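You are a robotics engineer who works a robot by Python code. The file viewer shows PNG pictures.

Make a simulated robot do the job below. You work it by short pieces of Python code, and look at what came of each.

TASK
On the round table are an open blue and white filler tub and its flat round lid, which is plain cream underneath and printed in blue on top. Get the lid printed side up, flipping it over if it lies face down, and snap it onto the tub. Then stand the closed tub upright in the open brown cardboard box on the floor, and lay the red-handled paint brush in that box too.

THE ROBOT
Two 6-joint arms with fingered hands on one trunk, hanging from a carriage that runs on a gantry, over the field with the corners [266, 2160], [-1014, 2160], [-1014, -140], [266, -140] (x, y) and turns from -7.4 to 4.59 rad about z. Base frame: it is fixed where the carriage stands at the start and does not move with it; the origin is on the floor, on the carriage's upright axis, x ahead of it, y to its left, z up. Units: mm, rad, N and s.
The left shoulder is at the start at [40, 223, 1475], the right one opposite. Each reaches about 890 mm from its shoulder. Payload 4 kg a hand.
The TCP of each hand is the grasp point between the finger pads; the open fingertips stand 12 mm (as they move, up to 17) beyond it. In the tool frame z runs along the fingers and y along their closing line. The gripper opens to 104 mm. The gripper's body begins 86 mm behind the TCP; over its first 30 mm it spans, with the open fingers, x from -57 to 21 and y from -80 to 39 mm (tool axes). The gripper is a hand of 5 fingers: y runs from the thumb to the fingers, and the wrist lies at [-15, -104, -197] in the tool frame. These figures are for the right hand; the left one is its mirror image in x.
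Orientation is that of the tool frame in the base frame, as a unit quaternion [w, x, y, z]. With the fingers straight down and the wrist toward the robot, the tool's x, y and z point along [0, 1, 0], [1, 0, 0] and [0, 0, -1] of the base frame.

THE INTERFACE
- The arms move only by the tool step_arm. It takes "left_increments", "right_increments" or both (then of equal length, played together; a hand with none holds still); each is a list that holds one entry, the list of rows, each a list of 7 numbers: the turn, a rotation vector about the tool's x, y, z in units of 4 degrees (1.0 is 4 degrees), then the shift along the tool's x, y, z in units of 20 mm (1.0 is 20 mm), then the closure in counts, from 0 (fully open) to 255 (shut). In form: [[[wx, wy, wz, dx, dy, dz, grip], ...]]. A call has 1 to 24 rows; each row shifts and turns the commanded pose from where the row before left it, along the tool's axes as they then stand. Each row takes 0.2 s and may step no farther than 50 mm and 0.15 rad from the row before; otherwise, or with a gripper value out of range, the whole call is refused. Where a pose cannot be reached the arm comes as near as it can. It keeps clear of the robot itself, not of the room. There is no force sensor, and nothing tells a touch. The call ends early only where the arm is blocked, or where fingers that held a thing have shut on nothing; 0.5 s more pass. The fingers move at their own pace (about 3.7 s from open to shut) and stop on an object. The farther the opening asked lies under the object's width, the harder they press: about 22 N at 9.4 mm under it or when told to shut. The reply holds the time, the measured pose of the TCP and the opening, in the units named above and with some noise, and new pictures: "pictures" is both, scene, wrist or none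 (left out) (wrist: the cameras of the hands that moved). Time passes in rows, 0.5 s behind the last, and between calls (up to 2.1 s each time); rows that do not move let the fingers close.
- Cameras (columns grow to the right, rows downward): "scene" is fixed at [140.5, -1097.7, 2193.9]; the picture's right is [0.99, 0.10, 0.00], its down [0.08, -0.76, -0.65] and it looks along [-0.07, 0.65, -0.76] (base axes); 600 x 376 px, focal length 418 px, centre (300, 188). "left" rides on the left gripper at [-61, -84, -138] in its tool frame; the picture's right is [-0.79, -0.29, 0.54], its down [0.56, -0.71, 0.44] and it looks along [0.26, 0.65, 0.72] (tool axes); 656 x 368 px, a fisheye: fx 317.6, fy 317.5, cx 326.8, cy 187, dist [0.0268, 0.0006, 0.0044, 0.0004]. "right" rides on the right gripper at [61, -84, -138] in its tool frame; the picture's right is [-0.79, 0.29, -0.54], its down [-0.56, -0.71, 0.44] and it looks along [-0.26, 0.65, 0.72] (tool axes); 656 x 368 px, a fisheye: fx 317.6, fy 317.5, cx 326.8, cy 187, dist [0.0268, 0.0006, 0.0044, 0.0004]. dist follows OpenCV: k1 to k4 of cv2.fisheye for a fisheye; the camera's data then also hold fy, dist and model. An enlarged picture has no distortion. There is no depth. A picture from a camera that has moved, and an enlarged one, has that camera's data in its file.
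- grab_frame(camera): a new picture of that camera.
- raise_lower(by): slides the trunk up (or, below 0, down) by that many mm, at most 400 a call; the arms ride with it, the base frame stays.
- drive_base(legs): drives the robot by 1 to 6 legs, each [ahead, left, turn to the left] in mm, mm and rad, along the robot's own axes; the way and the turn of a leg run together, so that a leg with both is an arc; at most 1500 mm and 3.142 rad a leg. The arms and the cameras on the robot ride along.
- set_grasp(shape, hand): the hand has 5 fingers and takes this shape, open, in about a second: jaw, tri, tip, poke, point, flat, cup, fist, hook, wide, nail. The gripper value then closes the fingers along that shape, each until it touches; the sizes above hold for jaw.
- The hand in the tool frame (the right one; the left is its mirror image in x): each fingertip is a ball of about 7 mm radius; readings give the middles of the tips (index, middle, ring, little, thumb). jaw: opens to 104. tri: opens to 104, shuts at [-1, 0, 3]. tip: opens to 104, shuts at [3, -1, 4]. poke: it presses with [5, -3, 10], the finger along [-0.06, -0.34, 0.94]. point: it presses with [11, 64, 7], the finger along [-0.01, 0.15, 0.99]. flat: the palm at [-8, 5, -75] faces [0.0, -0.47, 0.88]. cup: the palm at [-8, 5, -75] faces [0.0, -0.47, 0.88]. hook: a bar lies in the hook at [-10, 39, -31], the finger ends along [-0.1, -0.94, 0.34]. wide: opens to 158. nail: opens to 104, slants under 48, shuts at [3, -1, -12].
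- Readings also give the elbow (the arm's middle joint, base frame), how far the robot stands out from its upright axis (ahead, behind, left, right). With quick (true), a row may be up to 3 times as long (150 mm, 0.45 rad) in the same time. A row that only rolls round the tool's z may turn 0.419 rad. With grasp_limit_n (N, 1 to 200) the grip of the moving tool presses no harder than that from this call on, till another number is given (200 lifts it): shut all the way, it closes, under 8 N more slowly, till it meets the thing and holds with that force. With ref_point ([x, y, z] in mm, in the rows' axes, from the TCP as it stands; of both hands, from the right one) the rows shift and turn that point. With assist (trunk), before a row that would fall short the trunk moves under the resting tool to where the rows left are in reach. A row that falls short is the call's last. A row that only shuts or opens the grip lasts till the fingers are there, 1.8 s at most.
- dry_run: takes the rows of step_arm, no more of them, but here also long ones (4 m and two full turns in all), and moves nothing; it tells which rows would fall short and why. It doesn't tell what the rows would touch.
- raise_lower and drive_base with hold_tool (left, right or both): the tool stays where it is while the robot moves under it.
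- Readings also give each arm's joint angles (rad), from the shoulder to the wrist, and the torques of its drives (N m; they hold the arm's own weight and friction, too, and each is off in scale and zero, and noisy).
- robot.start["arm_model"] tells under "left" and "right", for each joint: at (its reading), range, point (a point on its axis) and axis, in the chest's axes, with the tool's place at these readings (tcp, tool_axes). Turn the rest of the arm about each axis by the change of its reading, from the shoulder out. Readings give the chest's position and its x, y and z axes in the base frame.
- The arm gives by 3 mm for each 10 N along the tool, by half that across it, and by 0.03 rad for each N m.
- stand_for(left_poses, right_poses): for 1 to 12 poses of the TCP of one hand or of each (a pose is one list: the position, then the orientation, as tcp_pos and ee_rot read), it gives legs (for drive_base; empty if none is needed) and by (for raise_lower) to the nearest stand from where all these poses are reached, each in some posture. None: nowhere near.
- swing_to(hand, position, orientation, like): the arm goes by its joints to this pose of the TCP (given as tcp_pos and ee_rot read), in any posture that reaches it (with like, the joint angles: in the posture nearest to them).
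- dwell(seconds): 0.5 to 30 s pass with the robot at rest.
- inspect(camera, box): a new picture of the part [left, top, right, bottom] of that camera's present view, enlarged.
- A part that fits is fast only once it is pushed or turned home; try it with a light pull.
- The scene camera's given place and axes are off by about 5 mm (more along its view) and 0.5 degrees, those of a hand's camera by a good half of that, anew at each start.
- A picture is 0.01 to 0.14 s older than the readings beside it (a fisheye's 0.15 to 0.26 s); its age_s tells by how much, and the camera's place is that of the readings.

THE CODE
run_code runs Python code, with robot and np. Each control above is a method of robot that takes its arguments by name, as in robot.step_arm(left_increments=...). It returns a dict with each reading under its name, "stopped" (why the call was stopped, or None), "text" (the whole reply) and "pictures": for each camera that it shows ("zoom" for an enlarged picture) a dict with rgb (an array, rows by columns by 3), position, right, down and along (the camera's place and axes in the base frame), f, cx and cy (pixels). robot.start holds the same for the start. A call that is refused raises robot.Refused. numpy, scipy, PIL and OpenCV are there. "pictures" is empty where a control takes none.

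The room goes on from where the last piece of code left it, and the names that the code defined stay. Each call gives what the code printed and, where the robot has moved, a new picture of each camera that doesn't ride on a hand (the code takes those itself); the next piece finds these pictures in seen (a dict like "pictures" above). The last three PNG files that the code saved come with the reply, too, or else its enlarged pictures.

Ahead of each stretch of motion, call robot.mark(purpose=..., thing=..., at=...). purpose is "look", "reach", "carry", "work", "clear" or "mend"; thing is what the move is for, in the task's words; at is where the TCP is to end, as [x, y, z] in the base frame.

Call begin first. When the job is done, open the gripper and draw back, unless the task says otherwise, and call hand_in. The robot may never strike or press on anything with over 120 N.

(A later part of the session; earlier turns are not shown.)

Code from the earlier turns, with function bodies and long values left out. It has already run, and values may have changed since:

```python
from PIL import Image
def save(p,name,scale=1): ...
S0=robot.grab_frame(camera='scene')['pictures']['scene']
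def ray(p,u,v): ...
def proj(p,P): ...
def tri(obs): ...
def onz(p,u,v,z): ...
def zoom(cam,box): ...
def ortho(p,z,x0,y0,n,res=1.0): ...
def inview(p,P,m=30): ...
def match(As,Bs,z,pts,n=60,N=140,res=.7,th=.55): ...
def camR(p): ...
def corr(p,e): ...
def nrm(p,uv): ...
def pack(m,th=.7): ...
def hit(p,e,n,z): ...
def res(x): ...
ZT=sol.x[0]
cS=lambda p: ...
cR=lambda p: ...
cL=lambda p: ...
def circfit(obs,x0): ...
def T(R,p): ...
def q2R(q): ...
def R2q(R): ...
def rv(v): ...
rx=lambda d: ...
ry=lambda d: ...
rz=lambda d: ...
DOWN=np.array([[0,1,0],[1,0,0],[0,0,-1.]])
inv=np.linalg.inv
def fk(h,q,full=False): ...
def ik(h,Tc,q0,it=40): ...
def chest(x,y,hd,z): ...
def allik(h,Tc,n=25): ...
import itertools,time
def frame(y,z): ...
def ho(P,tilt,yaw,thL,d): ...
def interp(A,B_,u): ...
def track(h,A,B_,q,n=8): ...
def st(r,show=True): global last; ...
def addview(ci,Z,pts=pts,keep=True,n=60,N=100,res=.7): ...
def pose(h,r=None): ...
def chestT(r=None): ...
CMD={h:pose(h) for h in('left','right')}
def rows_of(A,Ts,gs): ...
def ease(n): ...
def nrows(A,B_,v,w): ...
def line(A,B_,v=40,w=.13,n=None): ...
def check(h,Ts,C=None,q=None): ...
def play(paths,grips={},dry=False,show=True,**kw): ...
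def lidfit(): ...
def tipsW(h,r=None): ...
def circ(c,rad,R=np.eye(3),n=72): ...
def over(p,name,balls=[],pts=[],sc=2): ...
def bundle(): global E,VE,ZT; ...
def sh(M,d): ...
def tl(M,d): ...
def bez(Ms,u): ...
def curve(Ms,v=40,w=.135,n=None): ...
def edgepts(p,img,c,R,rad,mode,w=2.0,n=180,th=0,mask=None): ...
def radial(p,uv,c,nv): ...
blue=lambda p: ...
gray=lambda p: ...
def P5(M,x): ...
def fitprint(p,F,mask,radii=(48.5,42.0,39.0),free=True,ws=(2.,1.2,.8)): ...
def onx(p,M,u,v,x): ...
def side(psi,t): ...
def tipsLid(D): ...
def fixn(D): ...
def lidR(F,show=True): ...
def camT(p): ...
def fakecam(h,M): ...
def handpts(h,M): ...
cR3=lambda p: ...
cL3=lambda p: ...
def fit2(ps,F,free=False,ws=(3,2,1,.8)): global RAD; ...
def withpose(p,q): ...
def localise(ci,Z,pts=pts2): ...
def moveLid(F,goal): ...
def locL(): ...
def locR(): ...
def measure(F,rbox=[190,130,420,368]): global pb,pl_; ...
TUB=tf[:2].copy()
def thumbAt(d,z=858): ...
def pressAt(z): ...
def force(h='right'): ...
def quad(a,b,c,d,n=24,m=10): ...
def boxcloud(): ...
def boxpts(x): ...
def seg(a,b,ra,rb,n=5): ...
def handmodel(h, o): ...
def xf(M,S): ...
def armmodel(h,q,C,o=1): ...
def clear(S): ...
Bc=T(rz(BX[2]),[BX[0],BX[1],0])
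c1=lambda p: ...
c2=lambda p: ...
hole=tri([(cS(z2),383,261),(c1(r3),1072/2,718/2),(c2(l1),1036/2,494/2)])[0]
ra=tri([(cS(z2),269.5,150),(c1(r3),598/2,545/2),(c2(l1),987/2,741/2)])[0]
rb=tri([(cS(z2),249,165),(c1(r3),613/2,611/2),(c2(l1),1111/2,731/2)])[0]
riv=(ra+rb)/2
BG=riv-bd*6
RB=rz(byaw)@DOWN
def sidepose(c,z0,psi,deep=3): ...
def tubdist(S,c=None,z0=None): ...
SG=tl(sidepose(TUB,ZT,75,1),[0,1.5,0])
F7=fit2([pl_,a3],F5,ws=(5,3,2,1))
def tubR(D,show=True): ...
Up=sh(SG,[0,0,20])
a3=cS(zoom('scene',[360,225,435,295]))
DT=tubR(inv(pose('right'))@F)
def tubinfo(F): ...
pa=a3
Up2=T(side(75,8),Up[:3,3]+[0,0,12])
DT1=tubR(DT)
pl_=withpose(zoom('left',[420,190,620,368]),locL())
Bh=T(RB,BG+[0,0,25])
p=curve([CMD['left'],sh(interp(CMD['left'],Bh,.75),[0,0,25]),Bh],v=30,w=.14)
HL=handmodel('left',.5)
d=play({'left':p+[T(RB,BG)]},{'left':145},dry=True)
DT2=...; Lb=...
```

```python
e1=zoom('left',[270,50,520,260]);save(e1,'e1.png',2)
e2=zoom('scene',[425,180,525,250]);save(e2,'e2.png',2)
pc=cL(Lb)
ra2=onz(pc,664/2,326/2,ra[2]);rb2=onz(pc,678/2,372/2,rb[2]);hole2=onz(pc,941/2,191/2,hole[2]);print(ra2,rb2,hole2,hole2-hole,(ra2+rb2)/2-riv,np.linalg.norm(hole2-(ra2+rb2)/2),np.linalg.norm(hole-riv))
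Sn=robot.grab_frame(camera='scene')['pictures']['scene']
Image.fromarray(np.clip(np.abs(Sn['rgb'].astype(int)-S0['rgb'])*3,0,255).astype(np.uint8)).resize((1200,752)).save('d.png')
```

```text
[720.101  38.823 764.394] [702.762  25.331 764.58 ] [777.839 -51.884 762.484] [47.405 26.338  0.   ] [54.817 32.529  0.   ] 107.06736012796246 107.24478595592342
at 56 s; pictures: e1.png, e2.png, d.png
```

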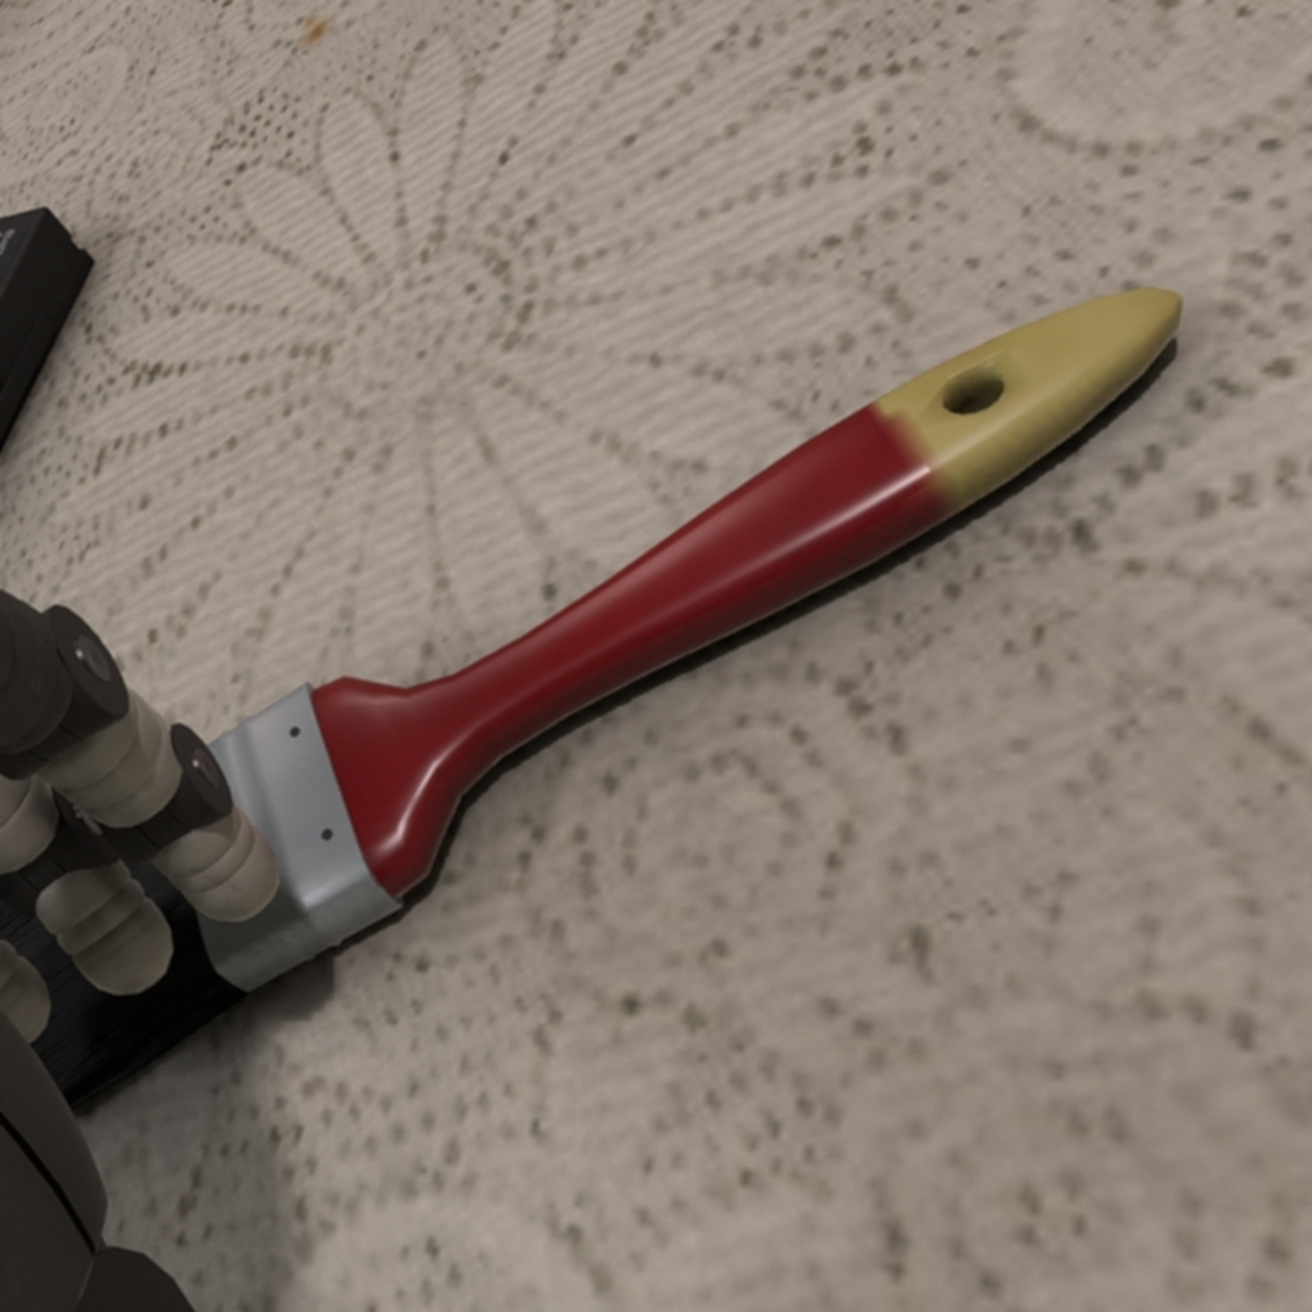

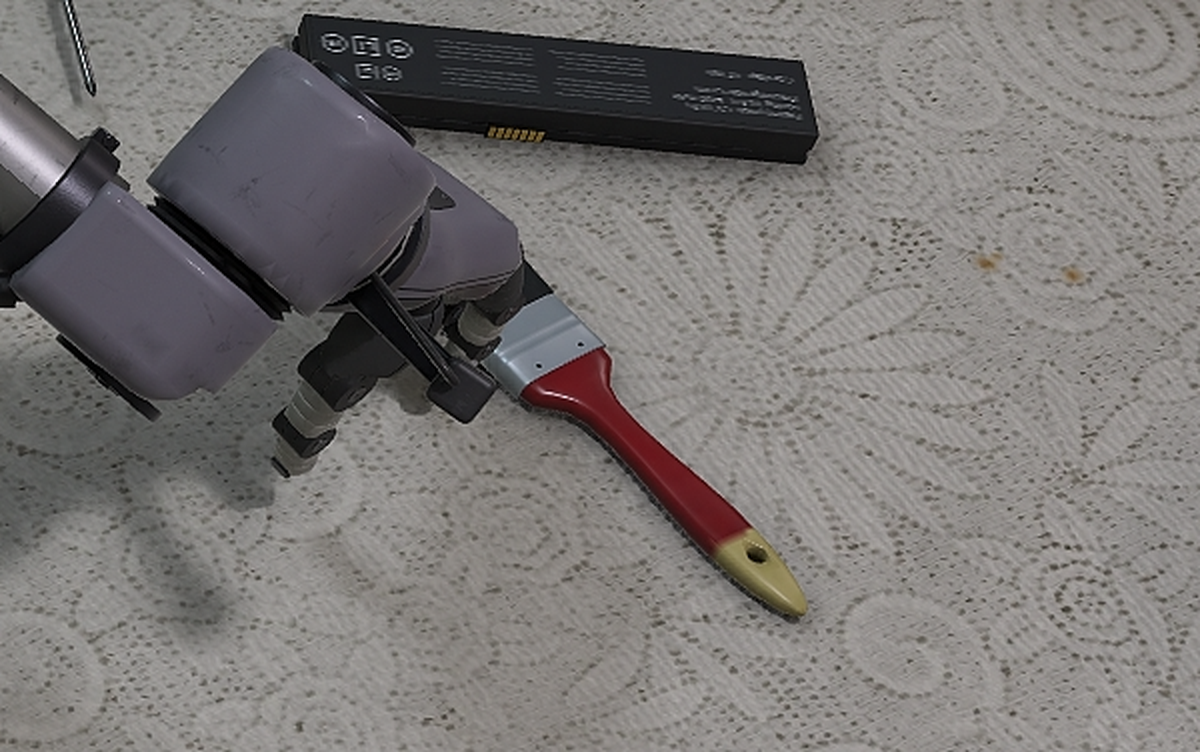

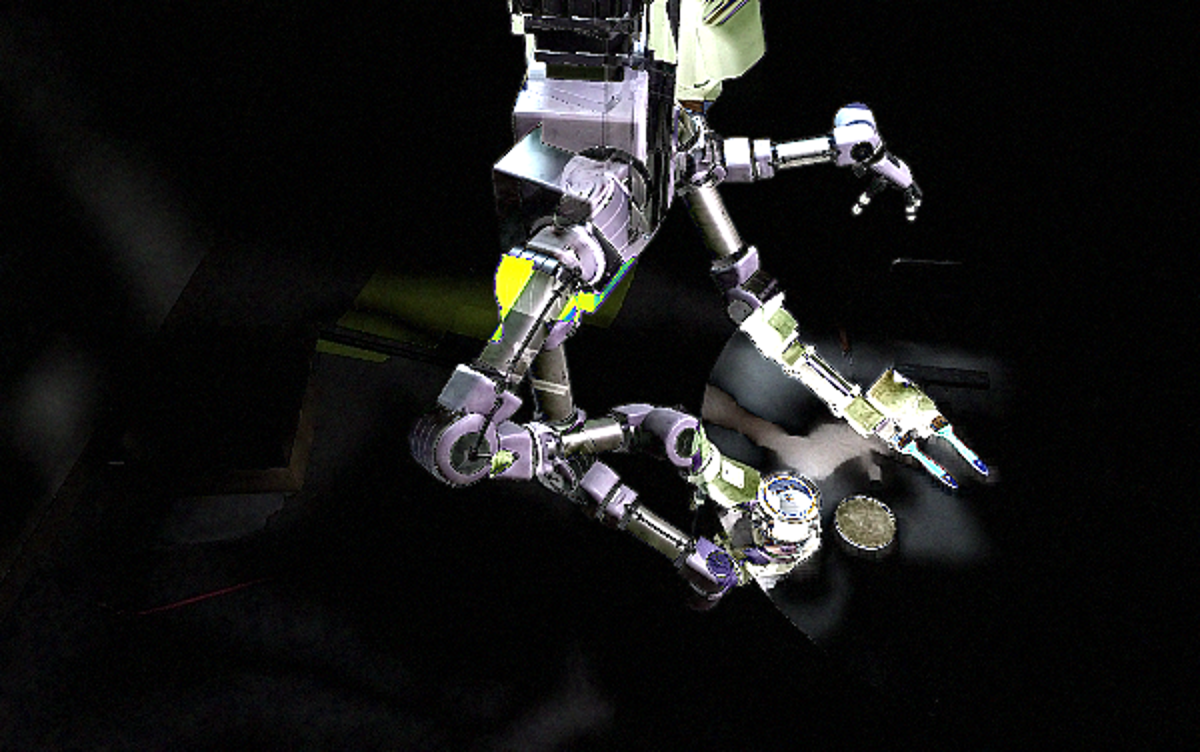

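```python
def brushpose(obs):
    a,b,h=[tri(o) for o in obs];print(a,b,h);rv_=(a[0]+b[0])/2;d=(h[0]-rv_)*[1,1,0];d/=np.linalg.norm(d);return a[0],b[0],h[0],rv_,d
ra,rb,hole,riv,bd=brushpose([[(cL(e1),294/2,731/2),(cS(e2),581/2,344/2)],[(cL(e1),327/2,834/2),(cS(e2),538/2,365/2)],[(cL(e1),974/2,389/2),(cS(e2),757/2,553/2)]])
byaw=np.degrees(np.arctan2(bd[1],bd[0]))+90;BG=riv-bd*6;BG[2]=ZT+11;RB=rz(byaw)@DOWN;print(BG,byaw)
q=check('left',[T(RB,BG)])
d=play({'left':[T(RB,BG+[0,0,25]),T(RB,BG)]},dry=True)
def moved(r0):
    D=chestT()@inv(chestT(r0))
    for h in CMD: CMD[h]=D@CMD[h];print(h,'cmd-meas',CMD[h][:3,3]-pose(h)[:3,3])
    print(last['stopped'],last['robot x, y, heading'],last['chest position'],last['time_s'],last['left_opening'],last['right_opening'])
def chestT(r=None):
    r=r or last;a=np.array(r['chest axes']);return chest(r['chest position'][0],r['chest position'][1],np.arctan2(a[0,1],a[0,0]),r['chest position'][2])
if 'every row' not in d['text'] or q[3]<.25:
    w=chestT()[:3,:3].T@(BG-pose('left')[:3,3]);print(w)
    robot.mark(purpose='reach',thing='paint brush',at=[float(x) for x in BG.round()])
    r0=last;st(robot.drive_base(legs=[[float(w[0]),float(w[1]),0]]),False);moved(r0)
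    DT3=tubR(DT2,False);tubinfo(pose('right')@DT3)
    Lb=robot.grab_frame(camera='left')['pictures']['left'];over(cL(Lb),'l.png',tipsW('left'),[np.array([ra,rb,hole]),tipsW('left')-[0,0,25]])
```

```text
(array([876.691, 304.168, 463.051]), [1.3, 1.3]) (array([ -817.528, -2933.024,  4474.47 ]), [6.8, 6.8]) (array([792.018, -43.579, 759.826]), [10.4, 10.4])
[   26.495 -1319.573   761.784] 149.03866414207397
left rows 1 margin 0.0 err 4.1763 [ 0.901 -0.401  0.     0.45  -0.092 -1.971  3.002]
left hand would fall short: row 1, 2 (row 1: joint 3 at its end (1 is at the shoulder); short by 1348.0 mm and 1.693 rad; no clear posture reaches the last pose from here; with assist the robot looks for a place from which the rows are in reach)
left fingertips at the last pose, as now bent (base frame): [[-1.0, -1291.0, 754.0], [-10.0, -1308.0, 753.0], [-21.0, -1324.0, 757.0], [-32.0, -1344.0, 770.0], [66.0, -1342.0, 754.0]]
[  -56.25  -1464.766   -23.416]
left cmd-meas [-0.78  -0.383 -0.616]
right cmd-meas [ 2.178  1.106 -0.216]
None [-625.0, -139.2, -0.387] [-624.4, -139.0, 1356.0] 63.9 69.1 96.0
[113, 113, 31] res 0.108 [48.282 42.15  39.033] lid [-237.808 -372.545  881.605] n [-0.038 -0.088 -0.995] off [-625.298 -115.62    23.487]
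lid in R [31.723 -8.383 11.011] [-0.999 -0.016  0.043]
tilt 5.5063993885408005 bottom z 768.1751821362951 777.4443832672874
r [58.086 57.32  56.763 55.065 55.296] z [20.323 40.05  59.891 81.448 33.066] ang [132.583 132.836 137.692 152.687 -67.643]
at 64 s; pictures: scene, l.png
```

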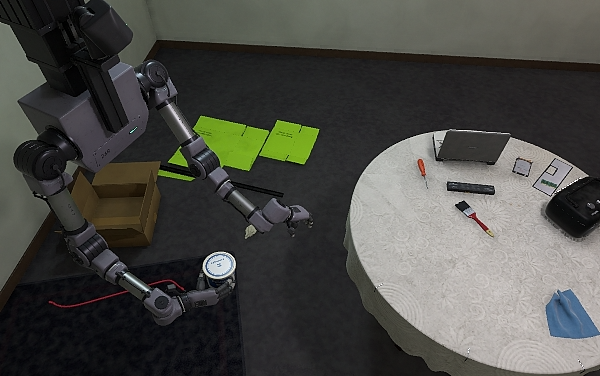

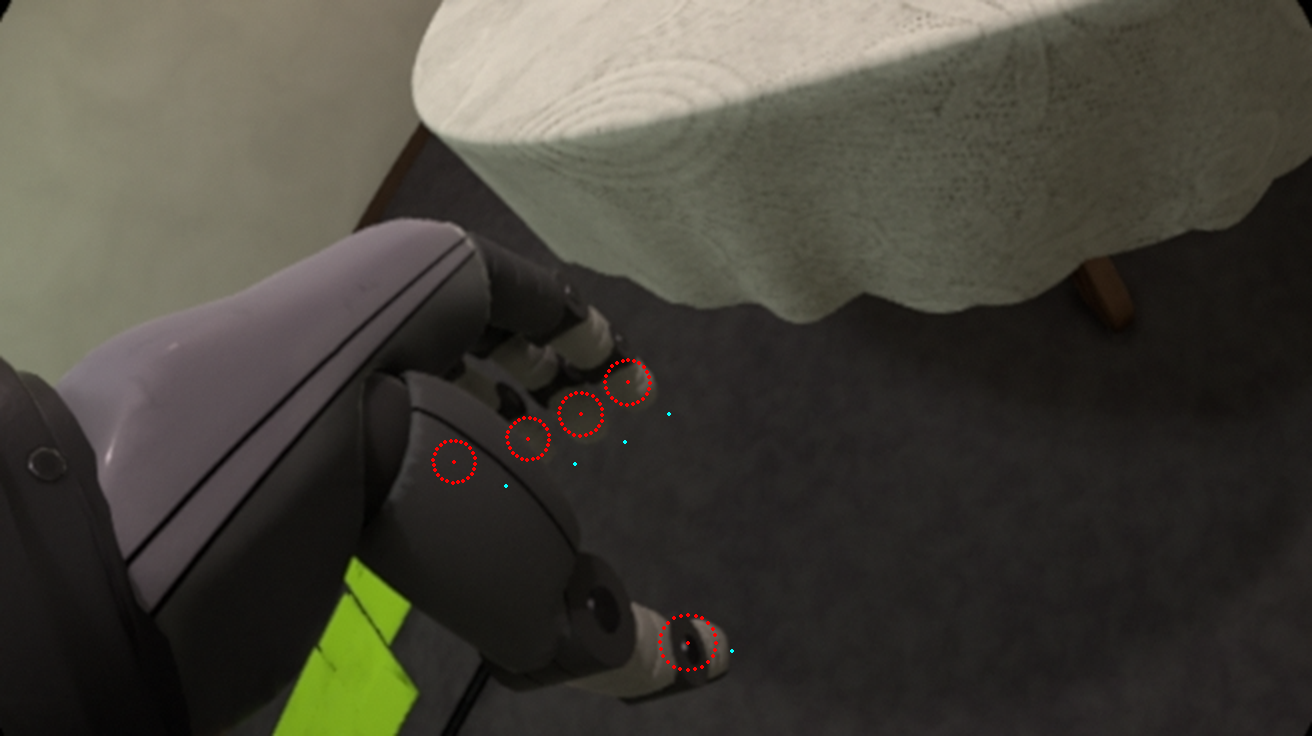

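```python
e2=zoom('scene',[440,190,510,245]);save(e2,'e2.png',2)
print(onz(cS(zoom('scene',[425,180,525,250])),757/2,553/2,762.5),hole2)
over(cS(e2),'e2.png',[],[np.array([ra2,rb2,hole2])])
Sn=robot.grab_frame(camera='scene')['pictures']['scene']
Image.fromarray(np.clip(np.abs(Sn['rgb'].astype(int)-S0['rgb'])*3,0,255).astype(np.uint8)).resize((1200,752)).save('d.png')
print(last['text'])
```

```text
[799.694 -35.089 762.5  ] [777.839 -51.884 762.484]
time_s: 63.9
left_tcp_pos: [28.5, -123.3, 787.1]
left_ee_rot: [-0.001, 0.387, 0.922, 0.0]
left_opening: 69.1
left_shape: wide
left_fingertips: [[-9.0, 41.2, 3.9], [10.1, 41.3, 3.6], [29.7, 42.3, -0.2], [52.3, 41.2, -13.1], [-0.2, -41.8, 3.4]]
left_joint angles: [0.572, -0.159, 0.0, 0.618, -0.843, -1.117, 1.592]
left_joint torques: [19.08, -1.54, -0.36, 6.24, -1.44, -0.09, 0.4]
left_elbow: [-332.9, -77.2, 1087.6]
right_tcp_pos: [-233.4, -389.4, 851.7]
right_ee_rot: [-0.404, 0.595, 0.464, 0.518]
right_opening: 96.0
right_shape: wide
right_fingertips: [[10.2, 48.9, 4.5], [-9.5, 47.8, 5.2], [-29.5, 46.1, 1.4], [-51.5, 39.2, -10.8], [-1.0, -62.8, 0.1]]
right_joint angles: [0.087, 0.152, 0.0, 1.271, 1.707, -1.096, -0.264]
right_joint torques: [13.91, 1.88, -0.22, 8.69, 2.74, -0.56, 0.3]
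right_elbow: [-636.6, -433.0, 1018.1]
trunk travel left (down, up): [-608.0, 192.0]
robot x, y, heading: [-625.0, -139.2, -0.387]
stands out: [640.0, 94.0, 336.0, 343.0]
chest position: [-624.4, -139.0, 1356.0]
chest axes: [[0.9261, -0.3773, -0.0004], [0.3773, 0.9261, 0.0001], [0.0003, -0.0002, 1.0]]
cut short: leg 1
at 64 s; pictures: e2.png, d.png
```

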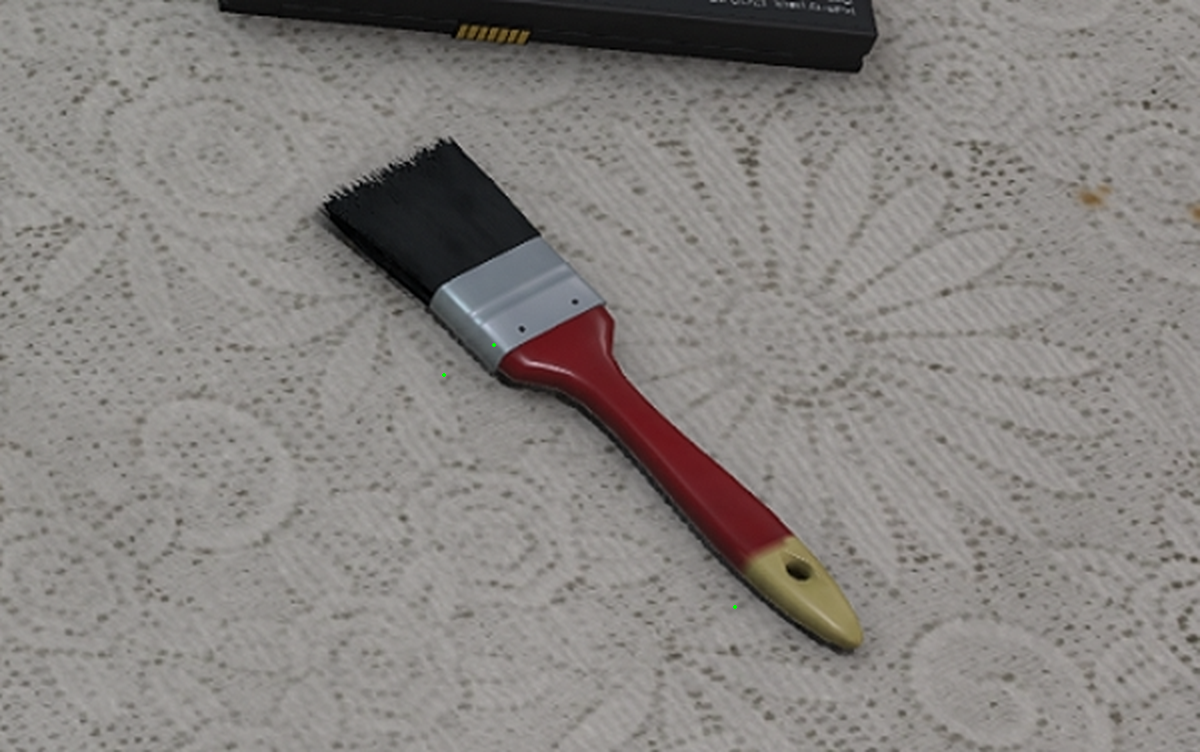

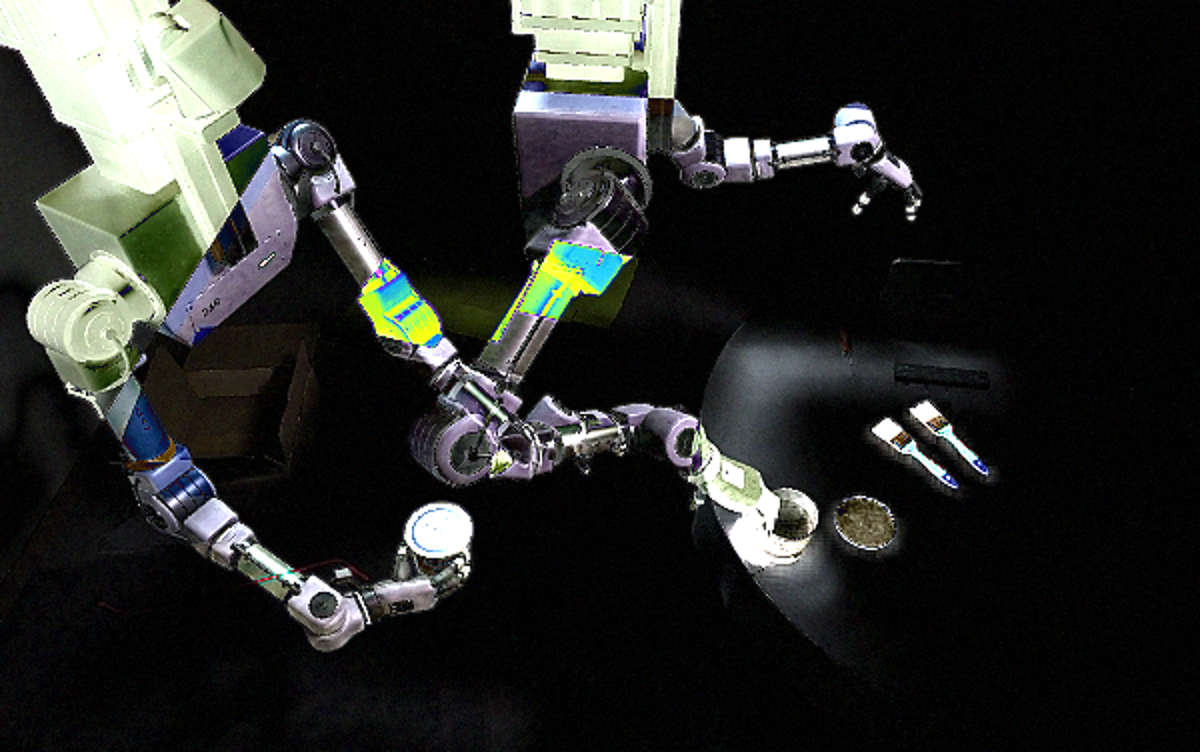

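```python
def brush(p,a,b,h):
    global ra,rb,hole,riv,bd,byaw,BG,RB
    ra=onz(p,a[0]/2,a[1]/2,764.4);rb=onz(p,b[0]/2,b[1]/2,764.6);hole=onz(p,h[0]/2,h[1]/2,762.5);riv=(ra+rb)/2
    bd=(hole-riv)*[1,1,0];L=np.linalg.norm(bd);bd/=L;byaw=np.degrees(np.arctan2(bd[1],bd[0]))+90;BG=riv-bd*6;BG[2]=ZT+11;RB=rz(byaw)@DOWN;print(BG,byaw,L);assert abs(L-107.2)<3
brush(cS(e2),(575,302),(522,329),(798,569))
w=chestT()[:3,:3].T@(BG-pose('left')[:3,3]);print(w);assert 700<BG[0]<760 and 30<BG[1]<90
robot.mark(purpose='mend',thing='paint brush',at=[float(x) for x in (BG+[0,0,25]).round()])
r0=last;st(robot.drive_base(legs=[[float(w[0]),float(w[1]),0]]),False);moved(r0)
DT3=tubR(DT3,False);tubinfo(pose('right')@DT3)
Lb=robot.grab_frame(camera='left')['pictures']['left'];over(cL(Lb),'l.png',tipsW('left'),[np.array([ra,rb,hole]),tipsW('left')-[0,0,25]])
print(pose('left')[:3,3])
```

```text
[735.085  57.104 761.784] 34.51377719540336 106.87655098813542
[586.297 433.663 -25.316]
left cmd-meas [-0.077 -1.175 -0.316]
right cmd-meas [ 1.042  0.024 -2.716]
None [65.3, 38.7, -0.391] [63.8, 39.9, 1354.9] 68.5 69.1 95.8
[118, 123, 33] res 0.076 [48.282 42.15  39.033] lid [ 449.137 -195.165  881.687] n [-0.035 -0.084 -0.996] off [61.646 61.76  23.569]
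lid in R [30.48  -8.954 11.607] [-0.999 -0.013  0.048]
tilt 5.196459086014471 bottom z 768.463556104813 777.2091699810517
r [58.672 57.877 57.352 55.829 54.994] z [19.143 38.867 58.681 80.154 31.597] ang [133.138 133.502 138.424 153.382 -68.468]
[716.1  51.1 785.7]
at 68 s; pictures: scene, l.png
```

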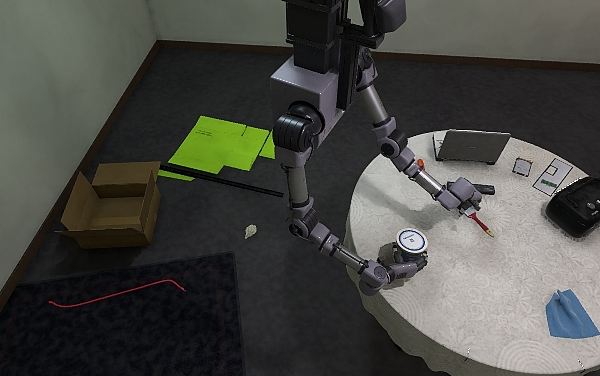

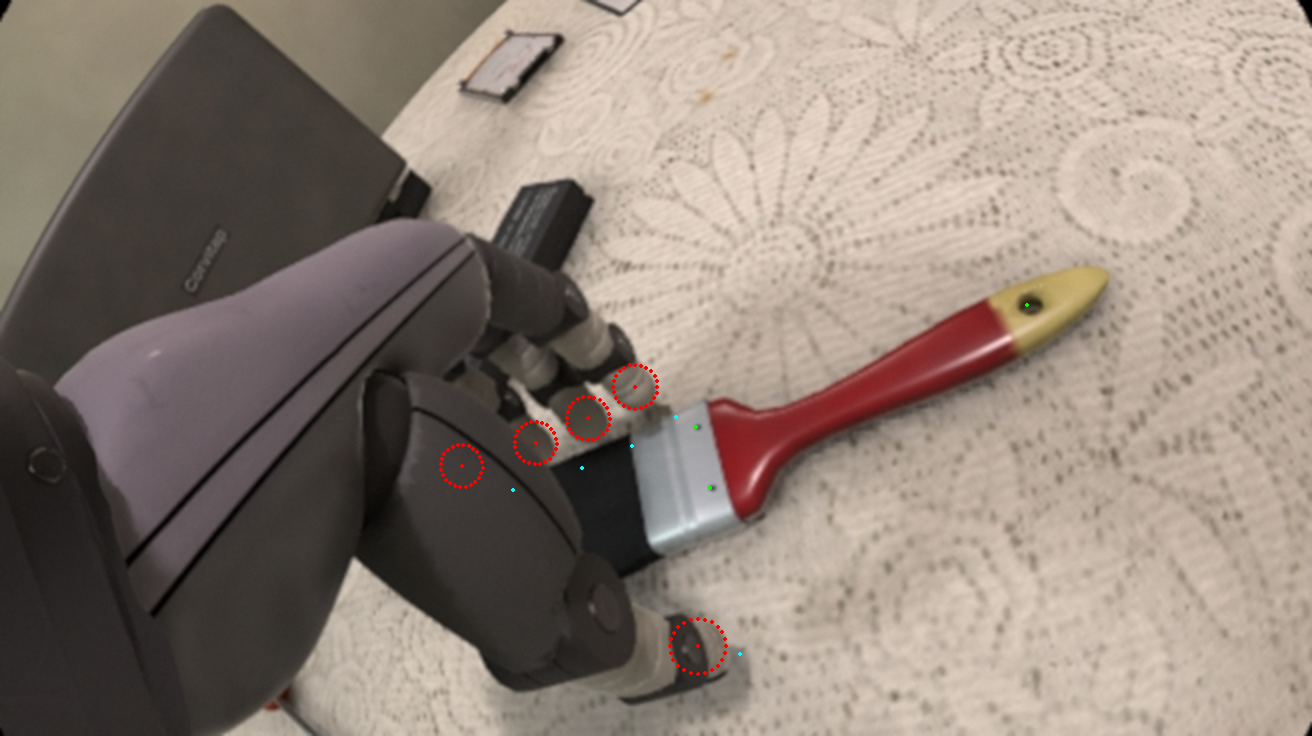

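```python
Bg=T(RB,BG)
p=curve([CMD['left'],sh(Bg,[0,0,22]),Bg],v=11,w=.07);q=check('left',p)
d=play({'left':p},dry=True)
if 'every row' in d['text'] and q[3]>.2:
    robot.mark(purpose='reach',thing='paint brush',at=[float(x) for x in BG.round()])
    r=play({'left':p})
    Lb=robot.grab_frame(camera='left')['pictures']['left'];over(cL(Lb),'l.png',tipsW('left'),[np.array([ra,rb,hole])])
```

```text
left rows 6 margin 0.245 err 0.0 [ 0.615 -0.113  0.     0.461 -0.854 -0.914  1.534]
every row is in reach
left fingertips at the last pose, as now bent (base frame): [[775.0, 74.0, 759.0], [765.0, 89.0, 759.0], [754.0, 106.0, 763.0], [741.0, 124.0, 776.0], [702.0, 34.0, 760.0]]
left pos [736.5  58.9 763.7] err [1.415 1.796 1.916] rot err deg [ 0.256 -0.005 -0.052] open 69.1 
 tips [[-9.0, 41.2, 3.9], [10.1, 41.3, 3.6], [29.7, 42.3, -0.2], [52.3, 41.2, -13.1], [-0.2, -41.8, 3.4]] 
 q [0.623, -0.11, 0.0, 0.445, -0.86, -0.909, 1.539] tau [18.85, -0.36, -0.32, 6.24, -1.21, -0.14, 0.34]
stopped None t 70.2 chest [63.9, 39.9, 1354.9] ["left joints allow a turn about the tool's z of: [1.745, -0.175]"]
at 70 s; pictures: scene, l.png
```

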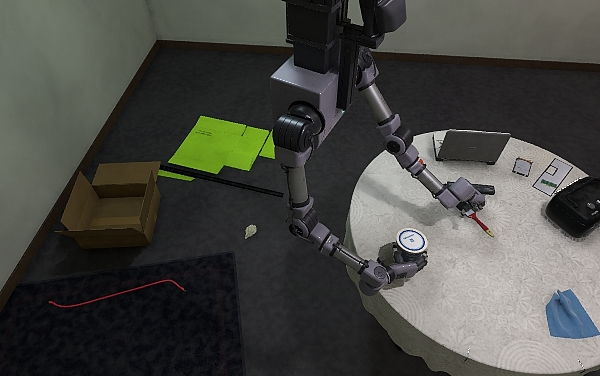

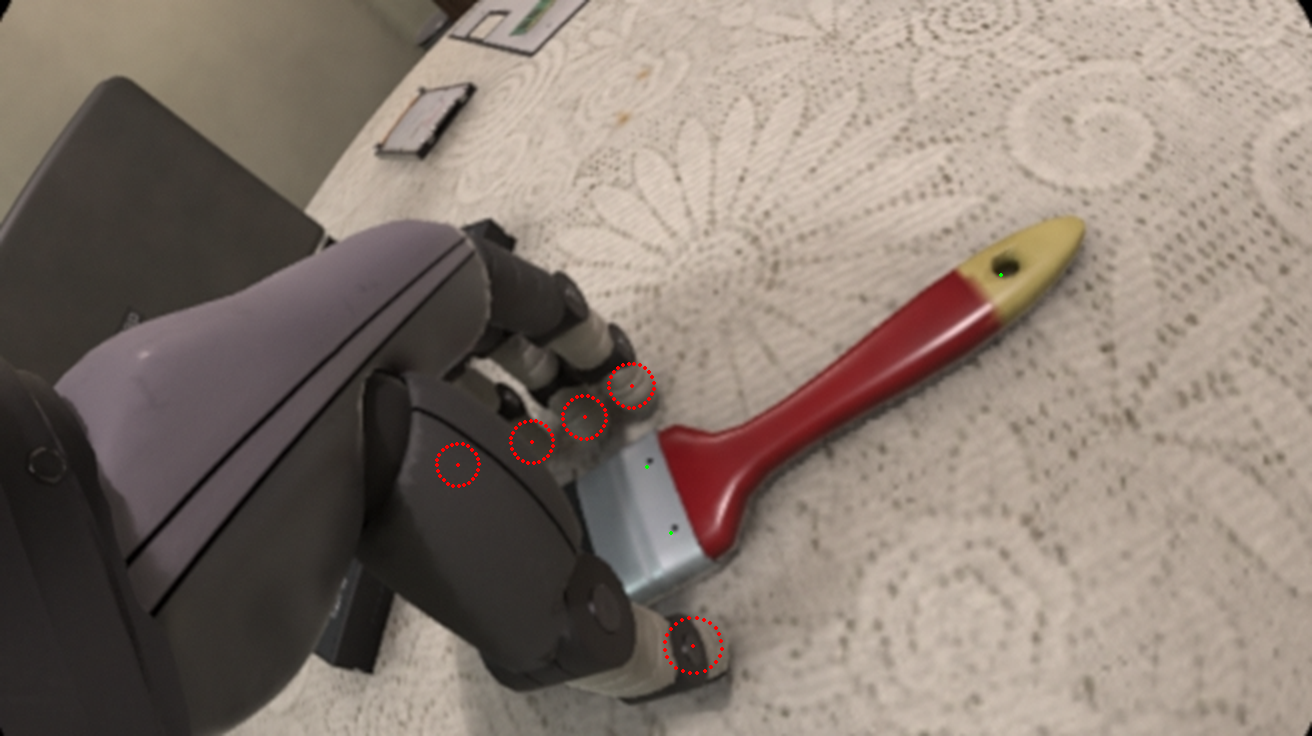

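```python
Bg2=sh(CMD['left'],np.array([0,0,-2.2])-bd*1.5)
r=play({'left':[Bg2,Bg2,Bg2]},{'left':[150,225,225]},grasp_limit_n=12)
if 35<r['left_opening']<52 and not r['stopped']:
    Bu=sh(Bg2,[-12,8,35])
    robot.mark(purpose='carry',thing='paint brush',at=[float(x) for x in Bu[:3,3].round()])
    r=play({'left':curve([Bg2,sh(Bg2,[0,0,20]),Bu],v=12)})
Lb=robot.grab_frame(camera='left')['pictures']['left'];over(cL(Lb),'l.png',tipsW('left'),[np.array([ra,rb,hole])])
save(zoom('scene',[430,175,520,245]),'e2.png',2)
DT3=tubR(DT3,False)
```

```text
left pos [739.1  58.7 760.9] err [4.865 0.36  1.316] rot err deg [ 0.15  -0.208  0.049] open 35.1 
 tips [[-7.8, 24.2, 4.0], [9.1, 24.7, 4.1], [27.8, 22.1, 0.9], [47.0, 18.0, -12.4], [1.0, -29.8, 2.8]] 
 q [0.625, -0.108, 0.0, 0.44, -0.862, -0.902, 1.546] tau [16.92, -0.6, -0.44, 4.24, -0.91, -0.14, 0.37]
stopped None t 72.2 chest [64.1, 39.8, 1354.9] ["left joints allow a turn about the tool's z of: [1.745, -0.175]"]
left pos [722.7  65.  796.4] err [ 0.465 -1.34   1.816] rot err deg [ 0.107  0.203 -0.052] open 35.0 
 tips [[-7.8, 24.2, 4.0], [10.2, 22.8, 3.9], [28.1, 23.3, -0.9], [47.0, 18.0, -12.4], [1.3, -31.4, 3.5]] 
 q [0.49, -0.126, 0.0, 0.805, -0.766, -1.07, 1.34] tau [18.98, -0.53, -0.43, 6.41, -1.54, 0.15, 0.44]
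stopped None t 74.0 chest [63.9, 39.8, 1354.9] ["left joints allow a turn about the tool's z of: [2.094, -0.524]"]
[120, 121, 33] res 0.104 [48.282 42.15  39.033] lid [ 449.224 -195.265  881.723] n [-0.036 -0.086 -0.996] off [61.733 61.659 23.605]
lid in R [30.415 -8.967 11.611] [-0.999 -0.014  0.045]
at 74 s; pictures: scene, l.png, e2.png
```

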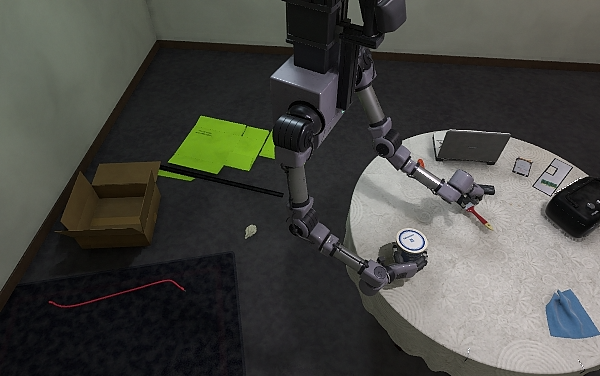

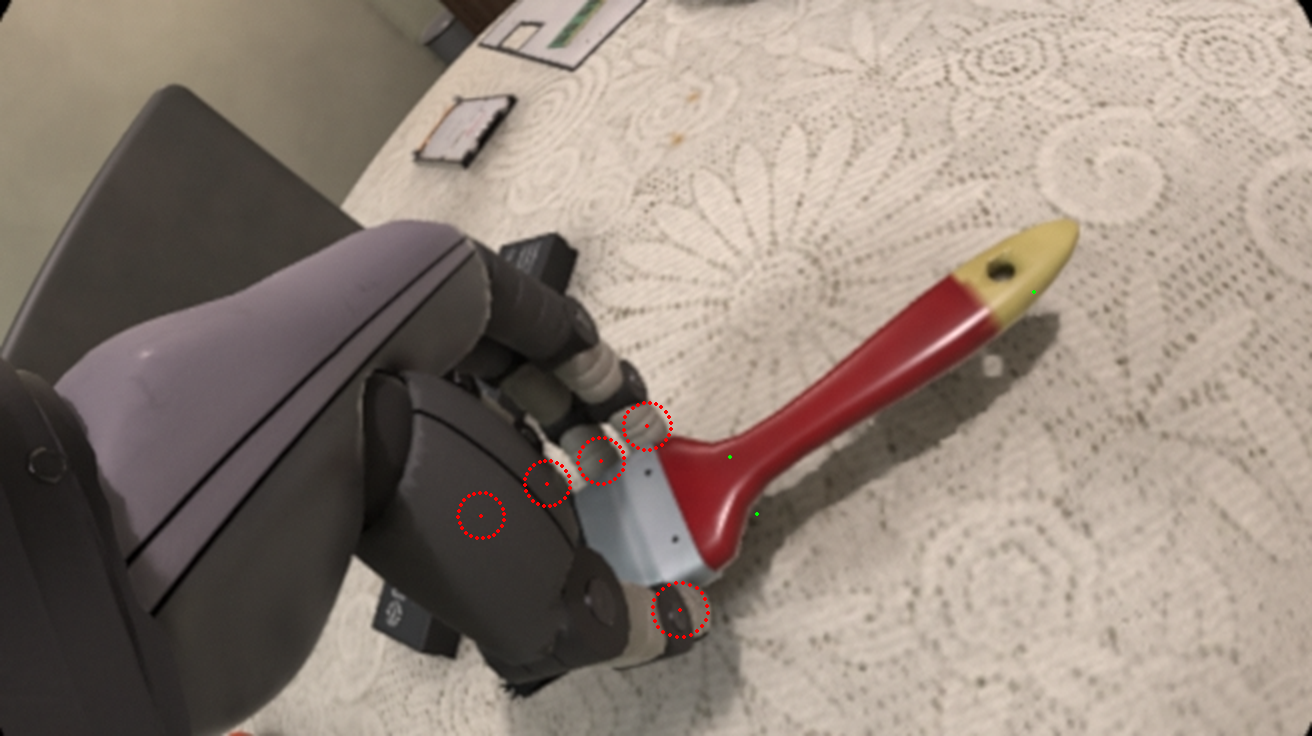

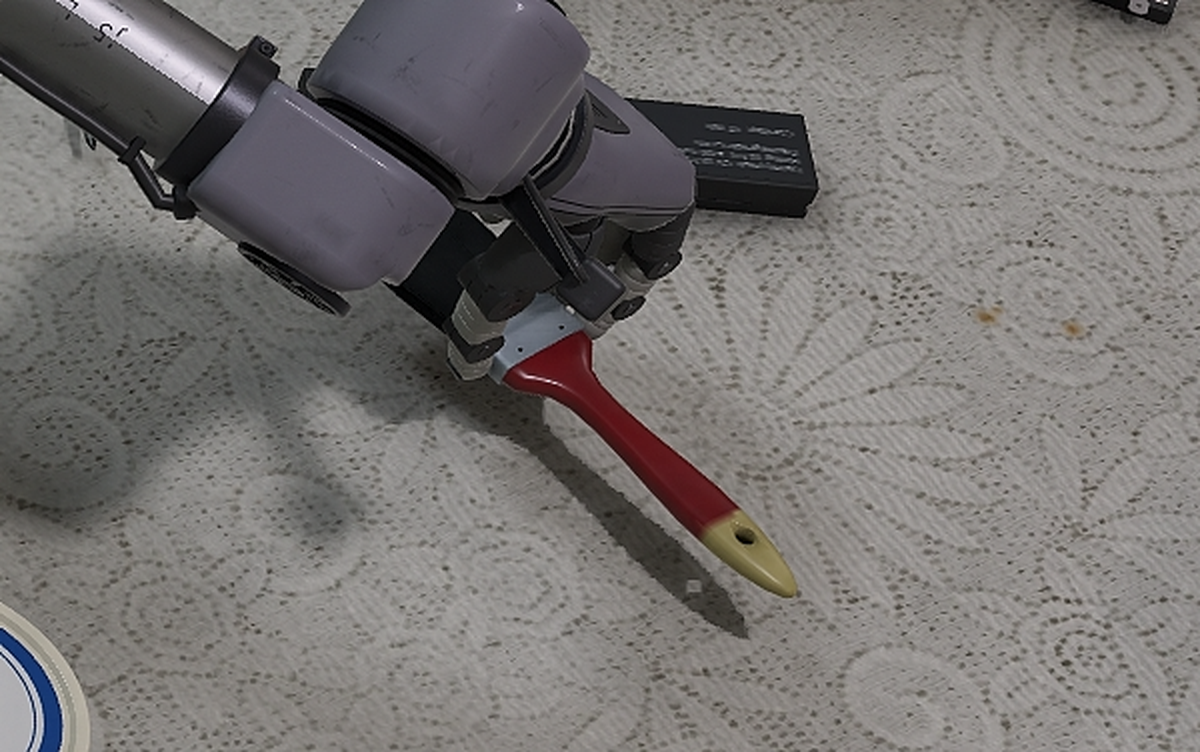

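```python
ZB=5.
def tubpose(c,psi,tilt,z0=ZB):
    R=side(psi,tilt);F=T(R,[0,0,0])@DT3;b=circ(tl(F,[0,0,109.3])[:3,3],48.3,F[:3,:3]);return T(R,np.r_[np.array(c)-b.mean(0)[:2],z0-b[:,2].min()])
def tubS(M):
    F=M@DT3;P=np.r_[circ(F[:3,3],57.5,F[:3,:3],16),circ(tl(F,[0,0,109.3])[:3,3],48.3,F[:3,:3],16)];return np.c_[P,np.zeros(len(P))]
BRS=np.array(seg((-141,-3,4),(-20,-3,4),9,9,8)+seg((-15,12,4),(62,20,4),8,8)+seg((-15,-18,4),(62,-26,4),8,8))
def sweep(S): return min(clear(S+[0,0,z,0]) for z in (0,60,120,180,240,300))
outT=[];t0=time.time()
for B in itertools.product((-995,-950),(480,540,600,660),(-1.75,-2.0,-2.25,-2.5)):
    C=chest(*B,753);Ci=inv(C)
    for (bx,by),psi in itertools.product(itertools.product((-80,-40,0,40,80),(-85,-50)),range(-100,21,15)):
        M=tubpose((Bc@[bx,by,0,1])[:2],psi,9)
        if np.linalg.norm((Ci@M@[-15,-104,-197,1])[:3]-[40,-223,0])>690: continue
        q,e,m=ik('right',Ci@M,[-.1,0,0,.6,2.3,-1.2,-1.3],20)
        if e<1e-3 and q[1]>-.08 and q[3]>.4 and m>.2: outT.append((round(sweep(np.r_[armmodel('right',q,C),tubS(M)])),bx,by,psi,q,B))
for o in sorted(outT,key=lambda o:-o[0])[:12]: print(*o)
print()
for o in sorted([o for o in outT if o[5][2]<-2.1],key=lambda o:-o[0])[:10]: print(*o)
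print()
for o in sorted([o for o in outT if o[1]<0],key=lambda o:-o[0])[:10]: print(*o)
print(time.time()-t0)
```

```text
34 80 -85 -25 [-0.283  0.084  0.     0.786  2.405 -1.103 -1.27 ] (-995, 480, -1.75)
34 80 -85 -25 [-0.188  0.024  0.     0.798  2.081 -1.118 -1.124] (-995, 480, -2.0)
34 80 -85 -25 [-0.059 -0.057  0.     0.696  1.799 -1.187 -1.059] (-995, 480, -2.25)
34 80 -85 -25 [-0.166  0.063  0.     0.736  2.363 -1.048 -1.226] (-995, 540, -1.75)
34 80 -85 -25 [-0.032 -0.018  0.     0.646  2.059 -1.089 -1.137] (-995, 540, -2.0)
34 80 -85 -25 [ 0.011  0.044  0.     0.554  2.351 -1.045 -1.239] (-995, 600, -1.75)
34 80 -85 -25 [-0.256  0.157  0.     0.749  2.437 -1.147 -1.232] (-950, 480, -1.75)
34 80 -85 -25 [-0.14   0.091  0.     0.754  2.113 -1.159 -1.093] (-950, 480, -2.0)
34 80 -85 -25 [ 0.027  0.002  0.     0.604  1.834 -1.232 -1.053] (-950, 480, -2.25)
34 80 -85 -25 [-0.136  0.135  0.     0.696  2.39  -1.095 -1.189] (-950, 540, -1.75)
34 80 -85 -25 [ 0.028  0.048  0.     0.578  2.087 -1.14  -1.116] (-950, 540, -2.0)
34 80 -85 -25 [ 0.056  0.112  0.     0.481  2.368 -1.108 -1.211] (-950, 600, -1.75)

34 80 -85 -25 [-0.059 -0.057  0.     0.696  1.799 -1.187 -1.059] (-995, 480, -2.25)
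34 80 -85 -25 [ 0.027  0.002  0.     0.604  1.834 -1.232 -1.053] (-950, 480, -2.25)
33 80 -50 -10 [ 0.052 -0.029  0.     0.578  1.6   -1.359 -1.031] (-995, 480, -2.25)
31 40 -85 -25 [ 0.038 -0.012  0.     0.588  1.83  -1.223 -1.062] (-995, 480, -2.25)
11 0 -85 -40 [-0.047  0.024  0.     0.67   2.084 -1.107 -1.114] (-995, 480, -2.25)
11 40 -85 -40 [-0.125 -0.02   0.     0.74   2.068 -1.083 -1.14 ] (-995, 480, -2.25)
11 80 -85 -40 [-0.183 -0.063  0.     0.763  2.061 -1.072 -1.191] (-995, 480, -2.25)
11 0 -85 -40 [ 0.072  0.079  0.     0.506  2.116 -1.173 -1.129] (-950, 480, -2.25)
11 40 -85 -40 [-0.053  0.037  0.     0.677  2.09  -1.116 -1.107] (-950, 480, -2.25)
11 80 -85 -40 [-0.133 -0.006  0.     0.75   2.074 -1.09  -1.132] (-950, 480, -2.25)

-2 -40 -85 -40 [ 0.078  0.066  0.     0.499  2.112 -1.164 -1.137] (-995, 480, -2.25)
-4 -40 -85 -40 [-0.112  0.156  0.     0.661  2.409 -1.109 -1.185] (-995, 480, -2.0)
-4 -40 -85 -40 [ 0.001  0.215  0.     0.48   2.424 -1.202 -1.186] (-950, 480, -2.0)
-5 -80 -85 -55 [ 0.015  0.079  0.     0.543  2.383 -1.061 -1.228] (-995, 480, -2.25)
-5 -40 -85 -40 [ 0.068  0.111  0.     0.461  2.382 -1.108 -1.222] (-995, 540, -2.0)
-5 -40 -85 -55 [ 0.01   0.092  0.     0.548  2.386 -1.069 -1.219] (-950, 480, -2.25)
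-6 -40 -85 -55 [-0.084  0.038  0.     0.659  2.374 -1.023 -1.246] (-995, 480, -2.25)
-16 -40 -85 -70 [-0.017 -0.077  0.     0.502  2.406 -1.019 -1.406] (-995, 480, -2.5)
-24 -40 -50 -40 [-0.168  0.19   0.     0.679  2.442 -1.151 -1.195] (-995, 480, -2.0)
-24 -40 -50 -40 [-0.013  0.109  0.     0.616  2.125 -1.177 -1.094] (-995, 480, -2.25)
5.8199992179870605
at 74 s; pictures: none, as the robot has not moved
```

```python
outT=[]
for B in [(-990,510,-1.95),(-990,520,-2.1),(-970,520,-2.05)]:
    C=chest(*B,753);Ci=inv(C)
    for bx,by,psi in itertools.product((60,75,90),(-75,-65,-55),(-25,-18,-10)):
        M=tubpose((Bc@[bx,by,0,1])[:2],psi,9);q,e,m=ik('right',Ci@M,[-.1,0,0,.6,2.3,-1.2,-1.3],20)
        q2,e2_,_=ik('right',Ci@tl(M,[0,-8,-22]),q)
        if max(e,e2_)<1e-3: outT.append((round(min(sweep(np.r_[armmodel('right',q,C),tubS(M)]),sweep(armmodel('right',q2,C)))),bx,by,psi,q,B))
for o in sorted(outT,key=lambda o:-o[0])[:10]: print(*o)
TB=(Bc@[80,-68,0,1])[:2]
outB=[]
for B in itertools.product((-995,-940),(600,660,720,780),(-2.4,-2.6,-2.8,-3.0)):
    C=chest(*B,753);Ci=inv(C);bb=[]
    for bx,by,yw in itertools.product((-60,-20,20,60),(40,75,110),range(-250,-150,15)):
        M=T(rz(yw)@DOWN,[*(Bc@[bx,by,0,1])[:2],ZB+11])
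        if np.linalg.norm((Ci@M@[15,-104,-197,1])[:3]-[40,223,0])>690: continue
        S=xf(M,BRS)
        if min(clear(S),tubdist(S,TB,ZB).min())<25: continue
        q,e,m=ik('left',Ci@M,[.2,0,0,.8,.8,-1,-1.7],15)
        if e<1e-3 and q[1]>-.08 and q[3]>.4 and q[5]<-.4:
            S=np.r_[armmodel('left',q,C,0),S];bb.append((round(min(sweep(S),tubdist(S,TB,ZB).min())),bx,by,yw,q,B))
    if bb: outB.append(max(bb,key=lambda o:o[0]))
for o in sorted(outB,key=lambda o:-o[0])[:20]: print(*o)
```

```text
27 90 -75 -10 [-0.034  0.03   0.     0.68   1.877 -1.227 -1.038] (-990, 510, -1.95)
27 90 -65 -10 [-0.062  0.038  0.     0.71   1.882 -1.232 -1.033] (-990, 510, -1.95)
27 90 -65 -10 [ 0.123 -0.024  0.     0.458  1.743 -1.282 -1.094] (-990, 520, -2.1)
27 90 -65 -10 [ 0.104  0.023  0.     0.493  1.801 -1.293 -1.075] (-970, 520, -2.05)
25 90 -55 -10 [-0.087  0.047  0.     0.735  1.888 -1.238 -1.032] (-990, 510, -1.95)
25 90 -55 -10 [ 0.065 -0.016  0.     0.556  1.734 -1.284 -1.052] (-990, 520, -2.1)
25 90 -55 -10 [ 0.057  0.032  0.     0.566  1.799 -1.294 -1.047] (-970, 520, -2.05)
22 75 -75 -18 [-0.096  0.049  0.     0.732  2.015 -1.163 -1.07 ] (-990, 510, -1.95)
22 90 -75 -18 [-0.118  0.027  0.     0.753  2.004 -1.148 -1.078] (-990, 510, -1.95)
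22 75 -75 -18 [ 0.045 -0.013  0.     0.575  1.855 -1.207 -1.074] (-990, 520, -2.1)
33 -60 75 -235 [-0.043 -0.068  0.     1.176  0.65  -1.05  -1.619] (-995, 660, -2.8)
33 -60 75 -235 [-0.189  0.052  0.     1.319  0.782 -0.952 -1.496] (-995, 660, -3.0)
33 -60 75 -235 [ 0.026  0.047  0.     1.102  0.777 -1.077 -1.664] (-995, 720, -2.8)
33 -60 75 -235 [-0.149  0.181  0.     1.257  0.934 -0.969 -1.548] (-995, 720, -3.0)
33 -60 75 -235 [ 0.358  0.009  0.     0.642  0.754 -1.09  -1.897] (-995, 780, -2.6)
33 -60 75 -235 [ 0.123  0.152  0.     0.962  0.9   -1.094 -1.747] (-995, 780, -2.8)
33 -60 75 -235 [-0.085  0.297  0.     1.141  1.088 -0.987 -1.64 ] (-995, 780, -3.0)
33 -60 75 -235 [-0.035  0.032  0.     1.171  0.757 -0.956 -1.491] (-940, 660, -3.0)
33 -60 75 -235 [ 0.206  0.011  0.     0.876  0.755 -1.033 -1.688] (-940, 720, -2.8)
33 -60 75 -235 [ 0.013  0.151  0.     1.098  0.901 -0.979 -1.557] (-940, 720, -3.0)
33 -60 75 -235 [ 0.342  0.109  0.     0.657  0.885 -1.032 -1.819] (-940, 780, -2.8)
33 -60 75 -235 [ 0.092  0.258  0.     0.957  1.045 -1.    -1.667] (-940, 780, -3.0)
26 -60 75 -250 [-0.142 -0.068  0.     1.275  0.648 -1.09  -1.673] (-995, 600, -3.0)
26 -60 40 -205 [ 0.055 -0.05   0.     1.066  0.657 -0.848 -1.361] (-995, 720, -2.6)
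26 -60 75 -250 [ 0.018 -0.077  0.     1.108  0.64  -1.076 -1.665] (-940, 600, -3.0)
26 -60 40 -205 [ 0.394  0.003  0.     0.591  0.808 -0.766 -1.517] (-940, 780, -2.6)
23 -60 40 -220 [ 0.055 -0.047  0.     1.067  0.668 -0.886 -1.416] (-940, 660, -2.8)
23 -60 40 -220 [ 0.354 -0.071  0.     0.65   0.711 -0.896 -1.648] (-940, 720, -2.6)
14 20 75 -235 [ 0.246 -0.071  0.     0.805  0.618 -1.206 -1.954] (-995, 780, -2.4)
1 20 40 -235 [-0.102 -0.079  0.     1.233  0.622 -1.167 -1.773] (-995, 660, -2.6)
at 74 s; pictures: none, as the robot has not moved
```

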